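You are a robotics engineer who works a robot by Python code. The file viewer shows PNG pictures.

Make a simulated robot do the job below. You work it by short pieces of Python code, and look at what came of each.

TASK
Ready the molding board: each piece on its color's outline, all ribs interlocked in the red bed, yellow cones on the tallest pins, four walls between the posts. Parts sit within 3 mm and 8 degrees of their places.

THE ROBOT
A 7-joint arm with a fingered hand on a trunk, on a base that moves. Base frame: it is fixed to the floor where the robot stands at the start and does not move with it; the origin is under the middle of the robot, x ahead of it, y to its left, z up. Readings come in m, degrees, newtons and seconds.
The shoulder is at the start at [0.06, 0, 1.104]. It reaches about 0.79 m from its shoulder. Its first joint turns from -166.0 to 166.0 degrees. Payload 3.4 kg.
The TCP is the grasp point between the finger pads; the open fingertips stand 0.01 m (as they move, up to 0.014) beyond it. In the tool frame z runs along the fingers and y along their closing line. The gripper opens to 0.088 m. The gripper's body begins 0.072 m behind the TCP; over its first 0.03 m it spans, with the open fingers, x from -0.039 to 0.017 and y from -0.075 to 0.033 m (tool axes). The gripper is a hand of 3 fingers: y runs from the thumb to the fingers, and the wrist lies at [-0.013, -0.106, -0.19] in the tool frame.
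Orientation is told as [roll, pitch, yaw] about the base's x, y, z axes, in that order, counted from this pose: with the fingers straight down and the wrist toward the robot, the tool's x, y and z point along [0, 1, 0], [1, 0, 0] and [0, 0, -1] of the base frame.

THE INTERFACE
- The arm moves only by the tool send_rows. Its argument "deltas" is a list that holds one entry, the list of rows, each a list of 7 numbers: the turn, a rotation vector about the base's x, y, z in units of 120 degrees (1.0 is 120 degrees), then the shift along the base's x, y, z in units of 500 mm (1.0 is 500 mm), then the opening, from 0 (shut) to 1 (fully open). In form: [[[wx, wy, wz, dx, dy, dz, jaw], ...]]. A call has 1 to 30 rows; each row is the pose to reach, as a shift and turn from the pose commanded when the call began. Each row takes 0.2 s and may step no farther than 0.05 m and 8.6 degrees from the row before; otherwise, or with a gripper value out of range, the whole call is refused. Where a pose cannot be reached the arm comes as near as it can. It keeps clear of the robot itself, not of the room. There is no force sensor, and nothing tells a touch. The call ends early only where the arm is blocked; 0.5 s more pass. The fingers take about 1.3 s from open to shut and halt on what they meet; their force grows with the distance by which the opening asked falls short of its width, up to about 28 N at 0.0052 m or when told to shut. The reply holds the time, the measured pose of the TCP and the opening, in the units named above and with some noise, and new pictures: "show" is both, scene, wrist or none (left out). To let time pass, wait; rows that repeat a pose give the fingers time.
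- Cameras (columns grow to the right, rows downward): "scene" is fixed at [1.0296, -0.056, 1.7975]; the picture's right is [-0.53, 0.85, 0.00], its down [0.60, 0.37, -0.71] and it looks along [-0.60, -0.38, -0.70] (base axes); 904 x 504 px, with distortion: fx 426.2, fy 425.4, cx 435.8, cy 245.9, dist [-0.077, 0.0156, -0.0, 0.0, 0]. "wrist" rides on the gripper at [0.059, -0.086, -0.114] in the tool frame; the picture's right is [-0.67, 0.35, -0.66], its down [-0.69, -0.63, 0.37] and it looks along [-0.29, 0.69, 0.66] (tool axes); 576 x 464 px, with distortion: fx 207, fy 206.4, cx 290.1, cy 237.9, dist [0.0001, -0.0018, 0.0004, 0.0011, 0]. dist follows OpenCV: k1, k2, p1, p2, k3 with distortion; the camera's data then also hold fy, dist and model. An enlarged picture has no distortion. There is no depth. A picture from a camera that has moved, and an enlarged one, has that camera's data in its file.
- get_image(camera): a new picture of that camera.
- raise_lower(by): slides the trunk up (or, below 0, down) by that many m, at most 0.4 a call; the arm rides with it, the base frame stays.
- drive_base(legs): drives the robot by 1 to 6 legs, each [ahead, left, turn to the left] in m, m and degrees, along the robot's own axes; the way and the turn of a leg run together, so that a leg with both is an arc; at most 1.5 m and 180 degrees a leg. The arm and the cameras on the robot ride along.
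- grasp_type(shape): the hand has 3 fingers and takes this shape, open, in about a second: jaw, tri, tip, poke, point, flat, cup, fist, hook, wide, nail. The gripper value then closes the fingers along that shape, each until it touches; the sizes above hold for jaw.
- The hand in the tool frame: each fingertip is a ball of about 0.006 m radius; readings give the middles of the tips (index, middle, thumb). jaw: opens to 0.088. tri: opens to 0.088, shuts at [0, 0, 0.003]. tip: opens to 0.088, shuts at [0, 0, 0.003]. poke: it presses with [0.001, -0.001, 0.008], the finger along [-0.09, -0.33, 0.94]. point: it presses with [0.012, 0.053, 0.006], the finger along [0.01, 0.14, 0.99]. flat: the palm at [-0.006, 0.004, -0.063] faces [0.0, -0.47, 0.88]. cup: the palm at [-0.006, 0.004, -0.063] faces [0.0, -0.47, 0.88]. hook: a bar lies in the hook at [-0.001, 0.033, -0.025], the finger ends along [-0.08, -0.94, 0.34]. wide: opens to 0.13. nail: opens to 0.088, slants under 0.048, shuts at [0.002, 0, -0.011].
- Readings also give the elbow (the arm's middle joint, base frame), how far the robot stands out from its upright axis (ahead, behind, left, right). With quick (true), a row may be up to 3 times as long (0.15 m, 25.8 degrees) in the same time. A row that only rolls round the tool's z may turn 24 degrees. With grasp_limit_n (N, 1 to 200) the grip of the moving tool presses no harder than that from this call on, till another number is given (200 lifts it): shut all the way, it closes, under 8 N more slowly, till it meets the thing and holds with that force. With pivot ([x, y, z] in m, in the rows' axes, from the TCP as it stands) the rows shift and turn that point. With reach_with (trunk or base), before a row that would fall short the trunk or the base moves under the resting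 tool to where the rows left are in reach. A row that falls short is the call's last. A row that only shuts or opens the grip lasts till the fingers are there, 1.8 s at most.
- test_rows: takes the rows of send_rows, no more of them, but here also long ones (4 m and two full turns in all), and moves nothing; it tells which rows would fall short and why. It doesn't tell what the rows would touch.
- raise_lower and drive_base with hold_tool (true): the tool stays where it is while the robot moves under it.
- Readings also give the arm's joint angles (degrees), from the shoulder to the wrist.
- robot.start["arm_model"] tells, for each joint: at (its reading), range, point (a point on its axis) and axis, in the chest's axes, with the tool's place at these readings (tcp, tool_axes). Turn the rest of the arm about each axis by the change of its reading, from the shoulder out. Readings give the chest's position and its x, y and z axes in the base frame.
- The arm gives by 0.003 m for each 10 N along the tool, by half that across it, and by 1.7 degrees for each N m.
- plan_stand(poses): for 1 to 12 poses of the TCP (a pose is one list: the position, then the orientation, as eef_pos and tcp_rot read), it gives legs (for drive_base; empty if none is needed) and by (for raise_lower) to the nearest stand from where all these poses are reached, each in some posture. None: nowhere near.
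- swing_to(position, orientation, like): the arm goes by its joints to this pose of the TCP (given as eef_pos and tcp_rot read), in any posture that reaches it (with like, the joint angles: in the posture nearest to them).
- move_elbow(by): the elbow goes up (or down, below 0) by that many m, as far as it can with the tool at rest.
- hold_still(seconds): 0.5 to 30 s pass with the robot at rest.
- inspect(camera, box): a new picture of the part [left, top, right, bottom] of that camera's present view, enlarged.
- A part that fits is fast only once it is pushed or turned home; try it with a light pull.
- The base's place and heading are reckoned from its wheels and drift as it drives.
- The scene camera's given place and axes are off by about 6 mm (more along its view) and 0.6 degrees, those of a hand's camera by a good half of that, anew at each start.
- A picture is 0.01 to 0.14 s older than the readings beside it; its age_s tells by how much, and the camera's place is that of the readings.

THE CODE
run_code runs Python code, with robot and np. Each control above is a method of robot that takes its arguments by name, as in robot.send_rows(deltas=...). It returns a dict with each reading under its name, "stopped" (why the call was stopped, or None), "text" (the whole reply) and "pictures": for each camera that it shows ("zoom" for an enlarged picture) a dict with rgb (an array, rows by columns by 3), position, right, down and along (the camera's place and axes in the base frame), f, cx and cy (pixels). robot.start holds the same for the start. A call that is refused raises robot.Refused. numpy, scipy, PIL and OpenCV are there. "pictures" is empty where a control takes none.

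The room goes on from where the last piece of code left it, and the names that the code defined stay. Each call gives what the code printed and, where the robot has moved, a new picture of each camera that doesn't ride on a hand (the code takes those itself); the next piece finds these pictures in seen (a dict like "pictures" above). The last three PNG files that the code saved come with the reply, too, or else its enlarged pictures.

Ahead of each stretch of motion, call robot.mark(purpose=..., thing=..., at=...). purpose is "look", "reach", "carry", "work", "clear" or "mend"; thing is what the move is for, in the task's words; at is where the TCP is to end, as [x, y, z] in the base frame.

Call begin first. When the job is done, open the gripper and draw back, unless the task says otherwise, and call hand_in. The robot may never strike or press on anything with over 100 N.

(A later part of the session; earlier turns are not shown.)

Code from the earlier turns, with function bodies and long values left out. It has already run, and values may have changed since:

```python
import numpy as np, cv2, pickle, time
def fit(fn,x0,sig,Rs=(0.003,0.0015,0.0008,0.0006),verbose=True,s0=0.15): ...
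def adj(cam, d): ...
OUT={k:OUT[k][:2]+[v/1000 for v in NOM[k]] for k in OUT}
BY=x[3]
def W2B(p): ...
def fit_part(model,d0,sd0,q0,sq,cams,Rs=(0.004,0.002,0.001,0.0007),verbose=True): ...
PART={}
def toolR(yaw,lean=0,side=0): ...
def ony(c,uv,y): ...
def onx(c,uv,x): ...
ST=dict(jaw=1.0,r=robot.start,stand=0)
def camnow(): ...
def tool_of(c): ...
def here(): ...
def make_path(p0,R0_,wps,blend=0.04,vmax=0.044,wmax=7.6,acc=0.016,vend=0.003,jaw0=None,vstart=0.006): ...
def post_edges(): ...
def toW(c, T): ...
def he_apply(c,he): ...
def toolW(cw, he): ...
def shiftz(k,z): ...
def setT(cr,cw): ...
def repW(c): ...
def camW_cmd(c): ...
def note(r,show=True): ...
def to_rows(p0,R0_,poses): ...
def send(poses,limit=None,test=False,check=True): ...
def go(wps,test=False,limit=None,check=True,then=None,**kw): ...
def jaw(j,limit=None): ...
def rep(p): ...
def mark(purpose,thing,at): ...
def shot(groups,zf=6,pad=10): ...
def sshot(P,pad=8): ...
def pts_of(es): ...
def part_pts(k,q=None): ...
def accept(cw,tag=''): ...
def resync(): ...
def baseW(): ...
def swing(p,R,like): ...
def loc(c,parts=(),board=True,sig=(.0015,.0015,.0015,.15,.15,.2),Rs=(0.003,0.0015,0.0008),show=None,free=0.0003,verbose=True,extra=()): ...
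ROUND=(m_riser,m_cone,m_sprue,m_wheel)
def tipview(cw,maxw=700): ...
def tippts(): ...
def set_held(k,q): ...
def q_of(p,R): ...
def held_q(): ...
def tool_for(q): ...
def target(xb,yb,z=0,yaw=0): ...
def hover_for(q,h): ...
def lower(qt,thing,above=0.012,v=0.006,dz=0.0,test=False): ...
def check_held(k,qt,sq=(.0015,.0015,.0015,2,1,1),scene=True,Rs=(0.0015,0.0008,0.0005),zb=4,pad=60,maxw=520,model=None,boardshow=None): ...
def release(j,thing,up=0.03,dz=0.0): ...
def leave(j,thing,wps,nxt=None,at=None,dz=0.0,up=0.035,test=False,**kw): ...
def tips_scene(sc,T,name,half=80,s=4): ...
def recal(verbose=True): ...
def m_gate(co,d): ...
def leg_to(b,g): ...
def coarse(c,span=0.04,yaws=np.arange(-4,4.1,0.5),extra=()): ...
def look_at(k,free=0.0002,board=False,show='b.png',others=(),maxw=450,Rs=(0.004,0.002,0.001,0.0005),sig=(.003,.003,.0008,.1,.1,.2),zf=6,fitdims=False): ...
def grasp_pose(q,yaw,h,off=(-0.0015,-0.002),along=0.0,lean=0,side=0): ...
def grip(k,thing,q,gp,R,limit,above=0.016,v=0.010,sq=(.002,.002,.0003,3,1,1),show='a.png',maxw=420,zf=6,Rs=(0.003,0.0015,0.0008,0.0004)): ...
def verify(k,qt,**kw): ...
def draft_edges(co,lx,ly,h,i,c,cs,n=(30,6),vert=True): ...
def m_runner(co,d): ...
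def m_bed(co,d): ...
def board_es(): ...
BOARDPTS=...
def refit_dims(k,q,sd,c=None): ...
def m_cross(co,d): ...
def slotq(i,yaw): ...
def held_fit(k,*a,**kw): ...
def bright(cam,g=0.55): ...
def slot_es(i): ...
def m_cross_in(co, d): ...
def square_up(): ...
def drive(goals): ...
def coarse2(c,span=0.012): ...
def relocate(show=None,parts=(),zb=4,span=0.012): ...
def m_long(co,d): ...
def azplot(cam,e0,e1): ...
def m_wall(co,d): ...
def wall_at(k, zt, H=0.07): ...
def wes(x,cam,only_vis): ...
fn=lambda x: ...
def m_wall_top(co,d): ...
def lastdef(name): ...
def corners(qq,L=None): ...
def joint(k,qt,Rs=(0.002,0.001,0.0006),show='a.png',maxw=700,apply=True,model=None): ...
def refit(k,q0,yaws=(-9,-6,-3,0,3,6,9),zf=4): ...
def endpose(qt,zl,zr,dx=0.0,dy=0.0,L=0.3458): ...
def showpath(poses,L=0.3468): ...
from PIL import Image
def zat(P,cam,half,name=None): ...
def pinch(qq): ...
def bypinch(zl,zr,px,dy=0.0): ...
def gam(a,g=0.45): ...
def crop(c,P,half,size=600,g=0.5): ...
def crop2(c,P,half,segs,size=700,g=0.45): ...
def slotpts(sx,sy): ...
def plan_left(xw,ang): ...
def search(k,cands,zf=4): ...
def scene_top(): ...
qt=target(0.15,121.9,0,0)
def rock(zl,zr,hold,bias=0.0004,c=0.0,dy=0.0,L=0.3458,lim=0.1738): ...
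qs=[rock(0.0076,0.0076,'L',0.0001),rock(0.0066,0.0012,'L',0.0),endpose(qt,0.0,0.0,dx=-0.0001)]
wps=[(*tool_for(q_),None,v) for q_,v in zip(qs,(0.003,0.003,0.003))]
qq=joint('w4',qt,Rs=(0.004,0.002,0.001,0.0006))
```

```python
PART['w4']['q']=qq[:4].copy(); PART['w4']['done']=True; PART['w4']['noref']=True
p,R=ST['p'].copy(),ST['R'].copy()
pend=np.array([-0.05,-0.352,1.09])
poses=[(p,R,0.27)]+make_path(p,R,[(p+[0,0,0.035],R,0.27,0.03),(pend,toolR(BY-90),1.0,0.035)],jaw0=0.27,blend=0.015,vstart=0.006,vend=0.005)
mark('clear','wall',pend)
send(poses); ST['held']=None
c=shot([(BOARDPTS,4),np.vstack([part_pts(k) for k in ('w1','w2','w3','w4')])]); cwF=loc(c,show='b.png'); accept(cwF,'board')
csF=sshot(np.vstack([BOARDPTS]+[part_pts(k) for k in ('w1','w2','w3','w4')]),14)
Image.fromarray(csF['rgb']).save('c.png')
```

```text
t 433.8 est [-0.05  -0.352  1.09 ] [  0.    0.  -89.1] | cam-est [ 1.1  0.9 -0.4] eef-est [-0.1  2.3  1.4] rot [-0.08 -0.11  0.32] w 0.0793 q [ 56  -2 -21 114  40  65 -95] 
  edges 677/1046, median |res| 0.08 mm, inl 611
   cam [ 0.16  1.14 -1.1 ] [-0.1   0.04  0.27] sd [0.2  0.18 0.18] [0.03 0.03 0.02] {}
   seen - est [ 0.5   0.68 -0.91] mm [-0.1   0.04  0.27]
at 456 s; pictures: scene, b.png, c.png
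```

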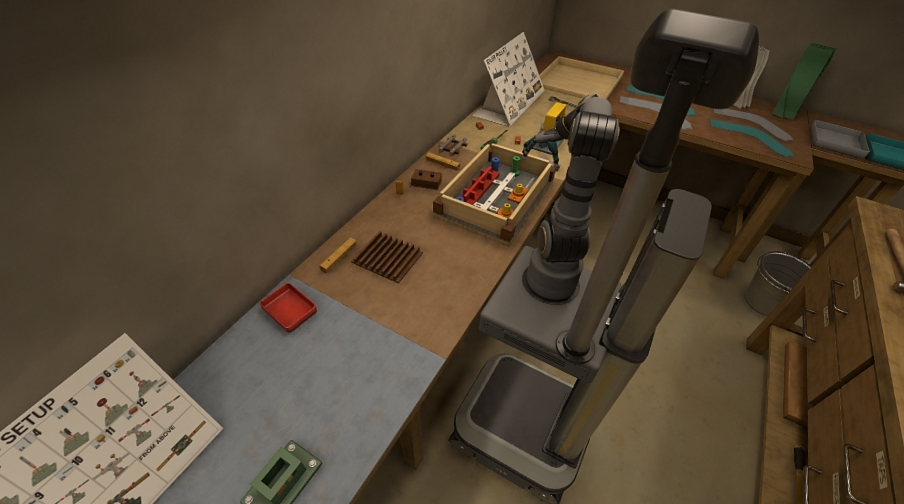

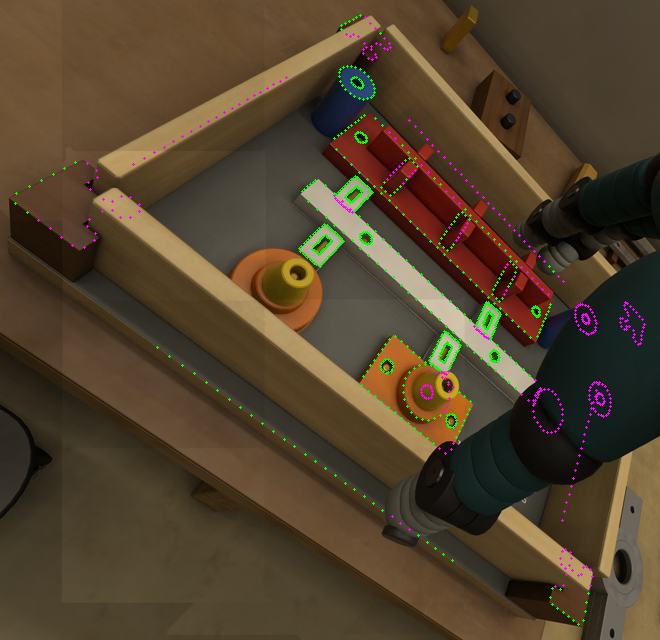

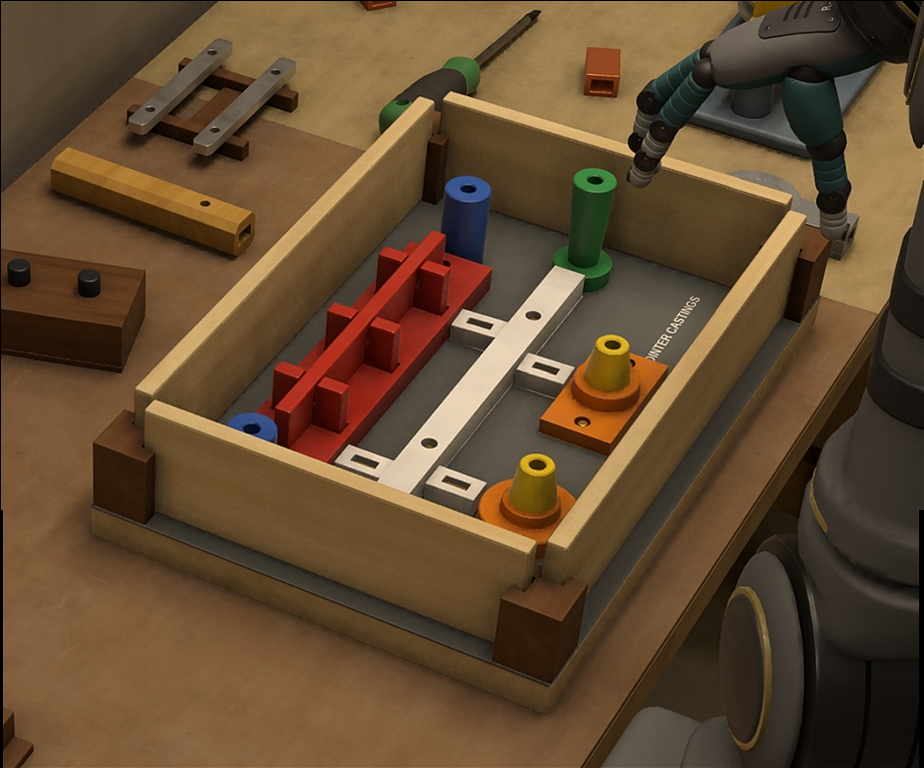

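```python
for i in range(3):
    r=robot.get_image(camera='wrist'); print(r.get('time_s'),r.get('width'),r.get('fingertips'))
c=shot([(BOARDPTS,6),np.vstack([part_pts(k) for k in ('w1','w2','w3','w4')])]); cwF=loc(c,verbose=False)
csF=sshot(np.vstack([BOARDPTS]+[part_pts(k) for k in ('w1','w2','w3','w4')]),14)
# align the scene picture on the posts as well
BS=[e for e in board_es() if e.tag in('post','hole','slot')]
x,sd,Ms=fit(lambda x:[(adj(csF,x),BS)],np.zeros(6),np.r_[.0006,.0006,.0006,0,0,0],(0.001,0.0006),False); csF=adj(csF,x); print('scene',np.round(x[:3]*1000,2))
FIN={}
for k,P in PART.items():
    if not P.get('done'): continue
    rnd=P['m'] in ROUND; m=m_wall_top if k[0]=='w' and k!='wheel' else P['m']
    q0=np.r_[P['q'][:4],0,0]
    qq,dd,sd,Ms,ce=fit_part(m,P['d'],np.zeros(len(P['d'])),q0,(.001,.001,.001,0 if rnd else 2,0.5,0.5),[cwF,csF],Rs=(0.0015,0.0008,0.0005),verbose=False)
    FIN[k]=qq; print('%-7s'%k,np.round(W2B(qq[:3])*1000,1),'yaw %.1f'%((qq[3]-BY+180)%360-180),'tilt',np.round(qq[4:6],2),' moved since placing',np.round((qq[:3]-P['q'][:3])*1000,1),'sd',np.round(sd[:3]*1000,2))
print(OUT if not isinstance(OUT,dict) else {k:np.round(v,4) if not isinstance(v,dict) else v for k,v in OUT.items()})
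```

```text
None None None
None None None
None None None
scene [ 0.11 -0.09  0.04]
gA      [-49.9 -21.    0.1] yaw 93.6 tilt [ 0.19 -0.04]  moved since placing [ 0.2 -0.1  0.1] sd [0.09 0.08 0.08]
gB      [-30.2  30.7   0. ] yaw -87.6 tilt [-0.29  0.14]  moved since placing [0.1 0.2 0.2] sd [0.08 0.08 0.08]
gC      [100.3 -20.7  -0.3] yaw 90.6 tilt [ 0.02 -0.01]  moved since placing [ 0.  -0.2  0.1] sd [0.07 0.07 0.05]
gD      [90.7 31.2 -0.3] yaw 90.2 tilt [0.06 0.  ]  moved since placing [ 0. -0. -0.] sd [0.07 0.07 0.05]
rA      [154.9 -65.2   0.2] yaw -85.0 tilt [ 0.01 -0.42]  moved since placing [ 0.1 -0.3 -0.2] sd [0.12 0.13 0.08]
rB      [-115.5  -64.8    0.4] yaw 60.0 tilt [0.05 0.6 ]  moved since placing [-0.2 -0.1  0.1] sd [0.2  0.15 0.15]
coneA   [-29.6  68.3  20.2] yaw -60.0 tilt [ 0.19 -0.06]  moved since placing [ 0.3 -0.2  0.2] sd [0.1  0.09 0.11]
coneB   [90.2 76.2 19.9] yaw -56.0 tilt [ 0.03 -0.04]  moved since placing [-0.2 -0.2 -0.2] sd [0.07 0.07 0.07]
sprue   [-141.9    5.1    0.5] yaw -75.0 tilt [-0.52 -0.13]  moved since placing [-0.4 -0.1 -0.2] sd [0.74 0.27 0.54]
wheel   [90.9 76.  -1.5] yaw -131.0 tilt [-0.19 -0.47]  moved since placing [-1.6 -0.7 -1.7] sd [0.09 0.09 0.11]
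block   [-30.   68.5   0.2] yaw 179.6 tilt [-0.08 -0.44]  moved since placing [-0.1 -0.1 -0.1] sd [0.06 0.06 0.08]
cr1     [-45.9 -65.4   0.2] yaw 90.3 tilt [0.6  0.37]  moved since placing [-0.  -1.2  0.2] sd [0.24 0.13 0.09]
cr2     [ 19.6 -65.1   0.2] yaw 90.5 tilt [0.52 0.34]  moved since placing [-0.4 -1.   0.2] sd [0.17 0.13 0.07]
cr3     [ 84.3 -64.9  -0. ] yaw 90.2 tilt [1.09 0.42]  moved since placing [-0.4 -0.4 -0. ] sd [0.1  0.12 0.06]
bed     [ 19.8 -64.6  -0.1] yaw -0.0 tilt [-0.46  0.07]  moved since placing [-0.1 -0.1  0. ] sd [0.04 0.07 0.07]
runner  [ 1.8  4.8 -0.1] yaw 0.0 tilt [-0.18  0.08]  moved since placing [ 0.  -0.2 -0. ] sd [0.05 0.07 0.07]
w1      [181.6  -0.9   0.1] yaw -89.9 tilt [-0.   -0.06]  moved since placing [ 0.  -0.3 -0.1] sd [0.26 0.07 0.03]
w2      [-183.1   -0.3    0.1] yaw -90.0 tilt [-0.45  0.06]  moved since placing [-0.8 -0.  -0.5] sd [0.42 0.17 0.22]
w3      [   1.  -122.     0.6] yaw -0.1 tilt [-0.31  0.02]  moved since placing [0.8 0.1 0.1] sd [0.11 0.3  0.09]
w4      [  0.6 121.1  -0.1] yaw 0.1 tilt [-0.38 -0.  ]  moved since placing [ 0.1 -0.5 -0.6] sd [0.08 0.22 0.09]
long    [ 20.2 -64.9  16.2] yaw 0.3 tilt [-0.18  0.15]  moved since placing [ 0.1 -0.2  0.2] sd [0.07 0.08 0.08]
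Traceback (most recent call last):
  File "code194", line 15, in <module>
    print(OUT if not isinstance(OUT,dict) else {k:np.round(v,4) if not isinstance(v,dict) else v for k,v in OUT.items()})
                                                  ~~~~~~~~^^^^^
numpy._core._exceptions._UFuncNoLoopError: ufunc 'multiply' did not contain a loop with signature matching types (dtype('<U32'), dtype('float64')) -> None
at 486 s; pictures: 4358_zoom.png, 4359_zoom.png, 4360_zoom.png
```

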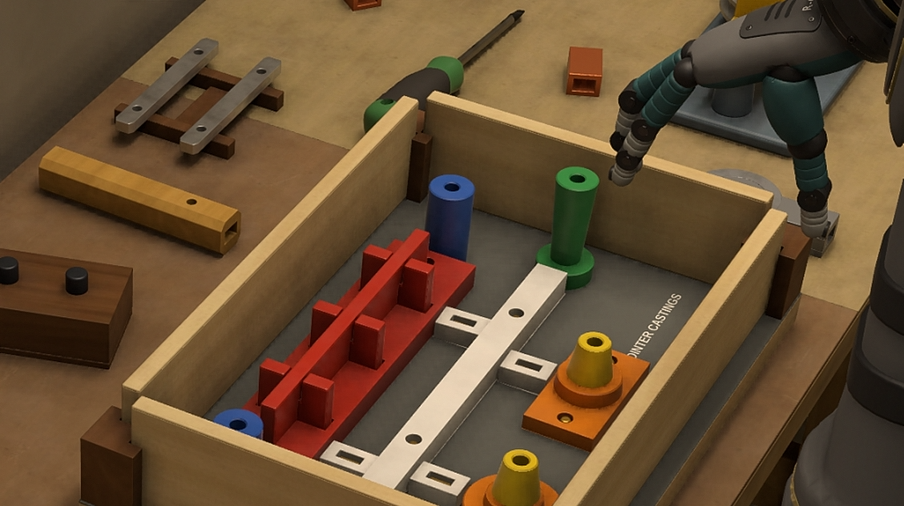

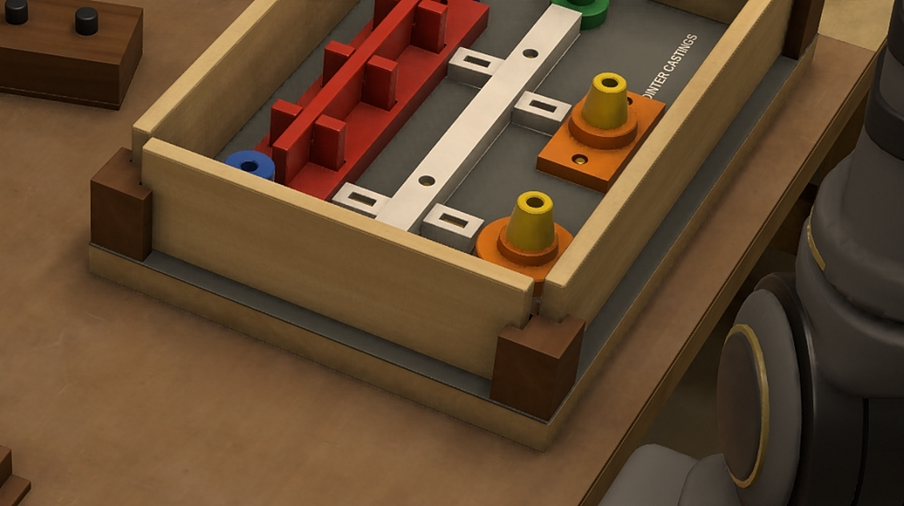

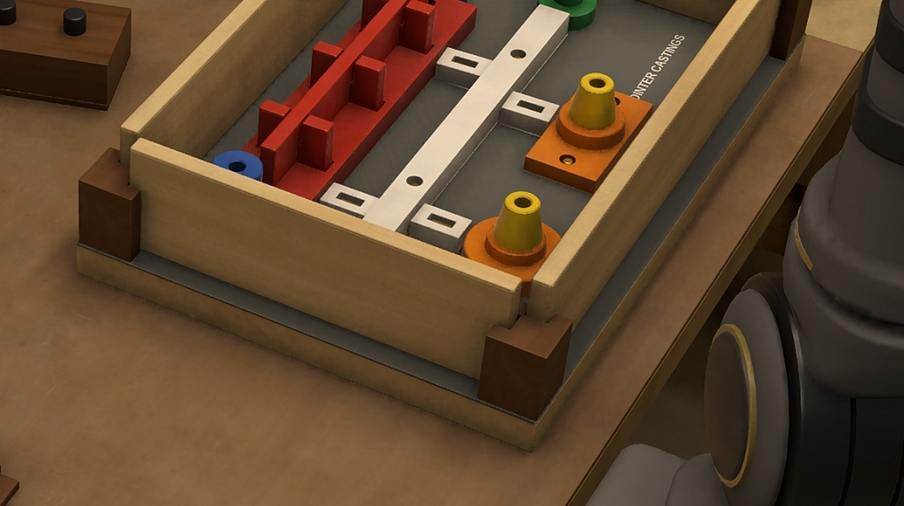

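```python
print(OUT)
a=robot.get_image(camera='scene'); b=robot.get_image(camera='scene')
print(a['text'][:300]); print(b['text'][:300])
import cv2
A=cv2.GaussianBlur(a['pictures']['scene']['rgb'].astype(np.float32),(0,0),1); B=cv2.GaussianBlur(b['pictures']['scene']['rgb'].astype(np.float32),(0,0),1); S0=cv2.GaussianBlur(robot.start['pictures']['scene']['rgb'].astype(np.float32),(0,0),1)
d=np.abs(A*B.mean()/A.mean()-B).max(2); print('now vs now',d.max(),np.unravel_index(d.argmax(),d.shape))
g=np.median(B)/np.median(S0); d0=np.abs(S0*g-B).max(2)
S_=Image.new('RGB',(904,1512)); S_.paste(Image.fromarray(robot.start['pictures']['scene']['rgb']),(0,0)); S_.paste(Image.fromarray(b['pictures']['scene']['rgb']),(0,504)); S_.paste(Image.fromarray(np.clip(d0*4,0,255).astype(np.uint8)).convert('RGB'),(0,1008)); S_.save('a.png')
z=robot.inspect(camera='scene',box=[440,28,600,128])['pictures']['zoom']['rgb']; Image.fromarray(z).save('b.png')
z=robot.inspect(camera='scene',box=[0,330,300,504])['pictures']['zoom']['rgb']; Image.fromarray(z).save('c.png')
```

```text
{'block': ['r', 'orange', -0.03, 0.069, 0.0843, 0.0443], 'wheel': ['c', 'orange', 0.09, 0.076, 0.0291, 0.0], 'g1': ['r', 'white', -0.03, 0.031, 0.0183, 0.03005], 'g2': ['r', 'white', 0.09, 0.031, 0.0183, 0.03005], 'g3': ['r', 'white', -0.05, -0.021, 0.0183, 0.03005], 'g4': ['r', 'white', 0.1, -0.021, 0.0183, 0.03005], 'runner': ['r', 'white', 0.001, 0.005, 0.24830000000000002, 0.020300000000000002], 'sprue': ['c', 'green', -0.142, 0.005, 0.018, 0.0], 'bed': ['r', 'red', 0.02, -0.065, 0.2404, 0.056299999999999996], 'ri1': ['c', 'blue', -0.115, -0.065, 0.01405, 0.0], 'ri2': ['c', 'blue', 0.155, -0.065, 0.01405, 0.0]}
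taken
taken
now vs now 3.3354683 (np.int64(129), np.int64(567))
at 491 s; pictures: a.png, b.png, c.png
```

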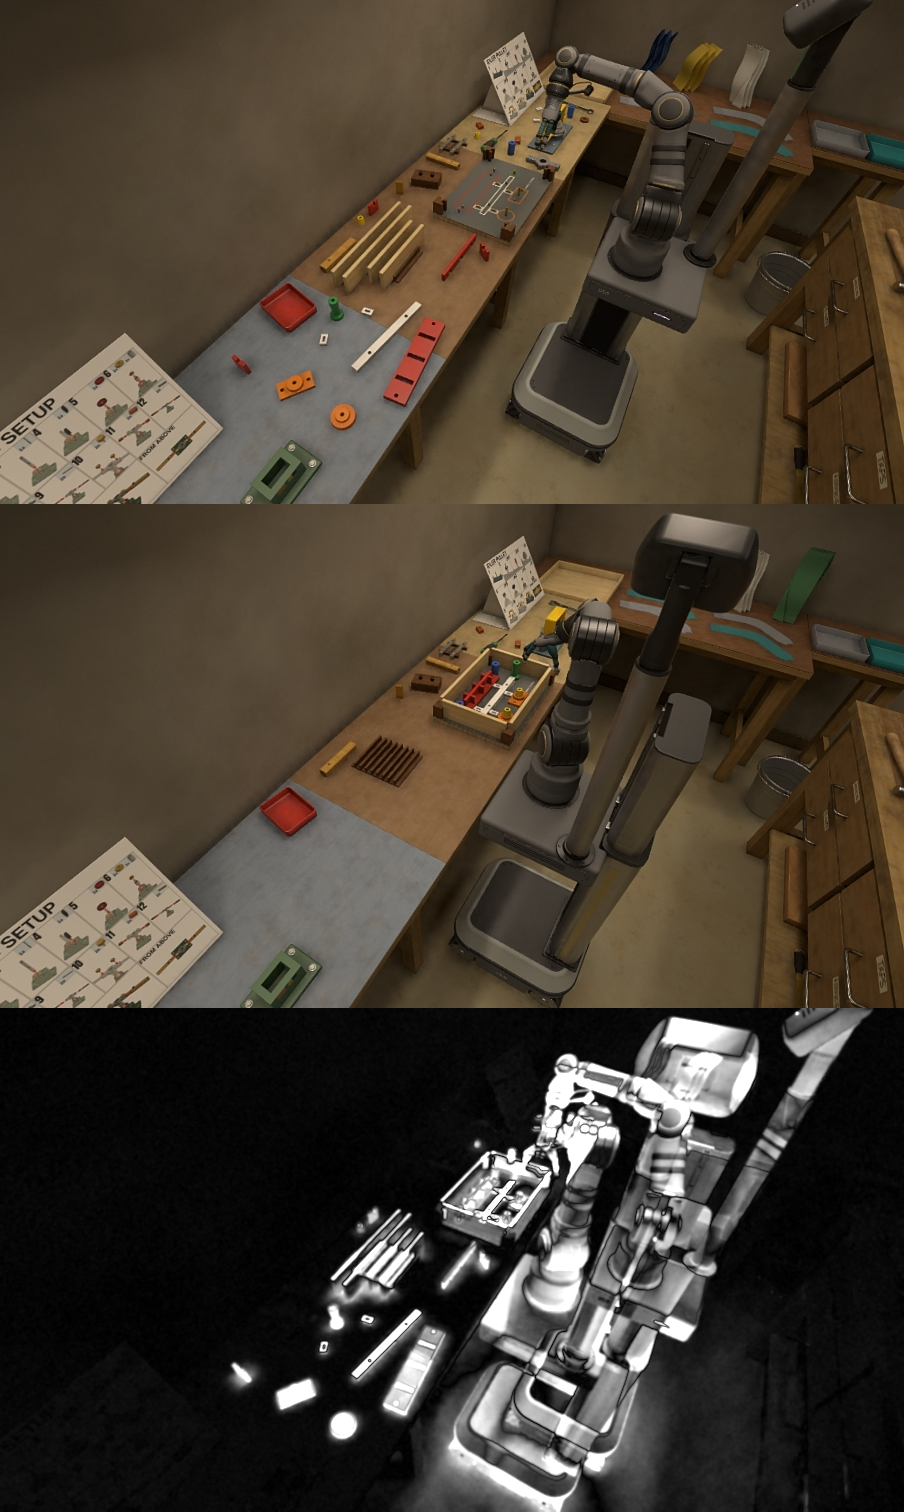

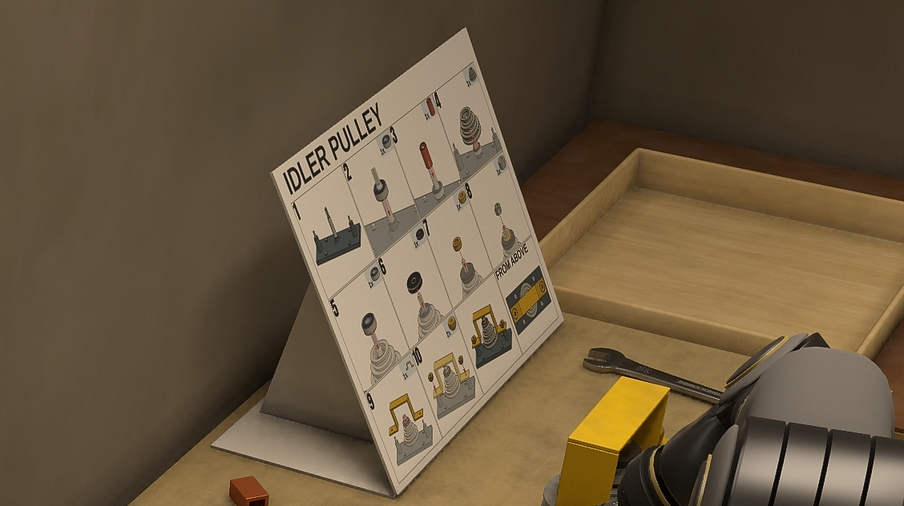

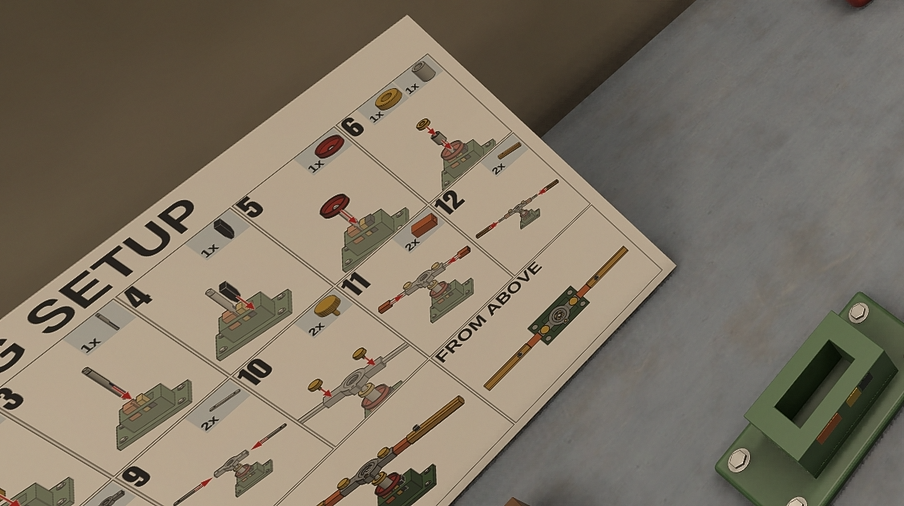

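Request:
hand_in()

```text
Handed in.
```

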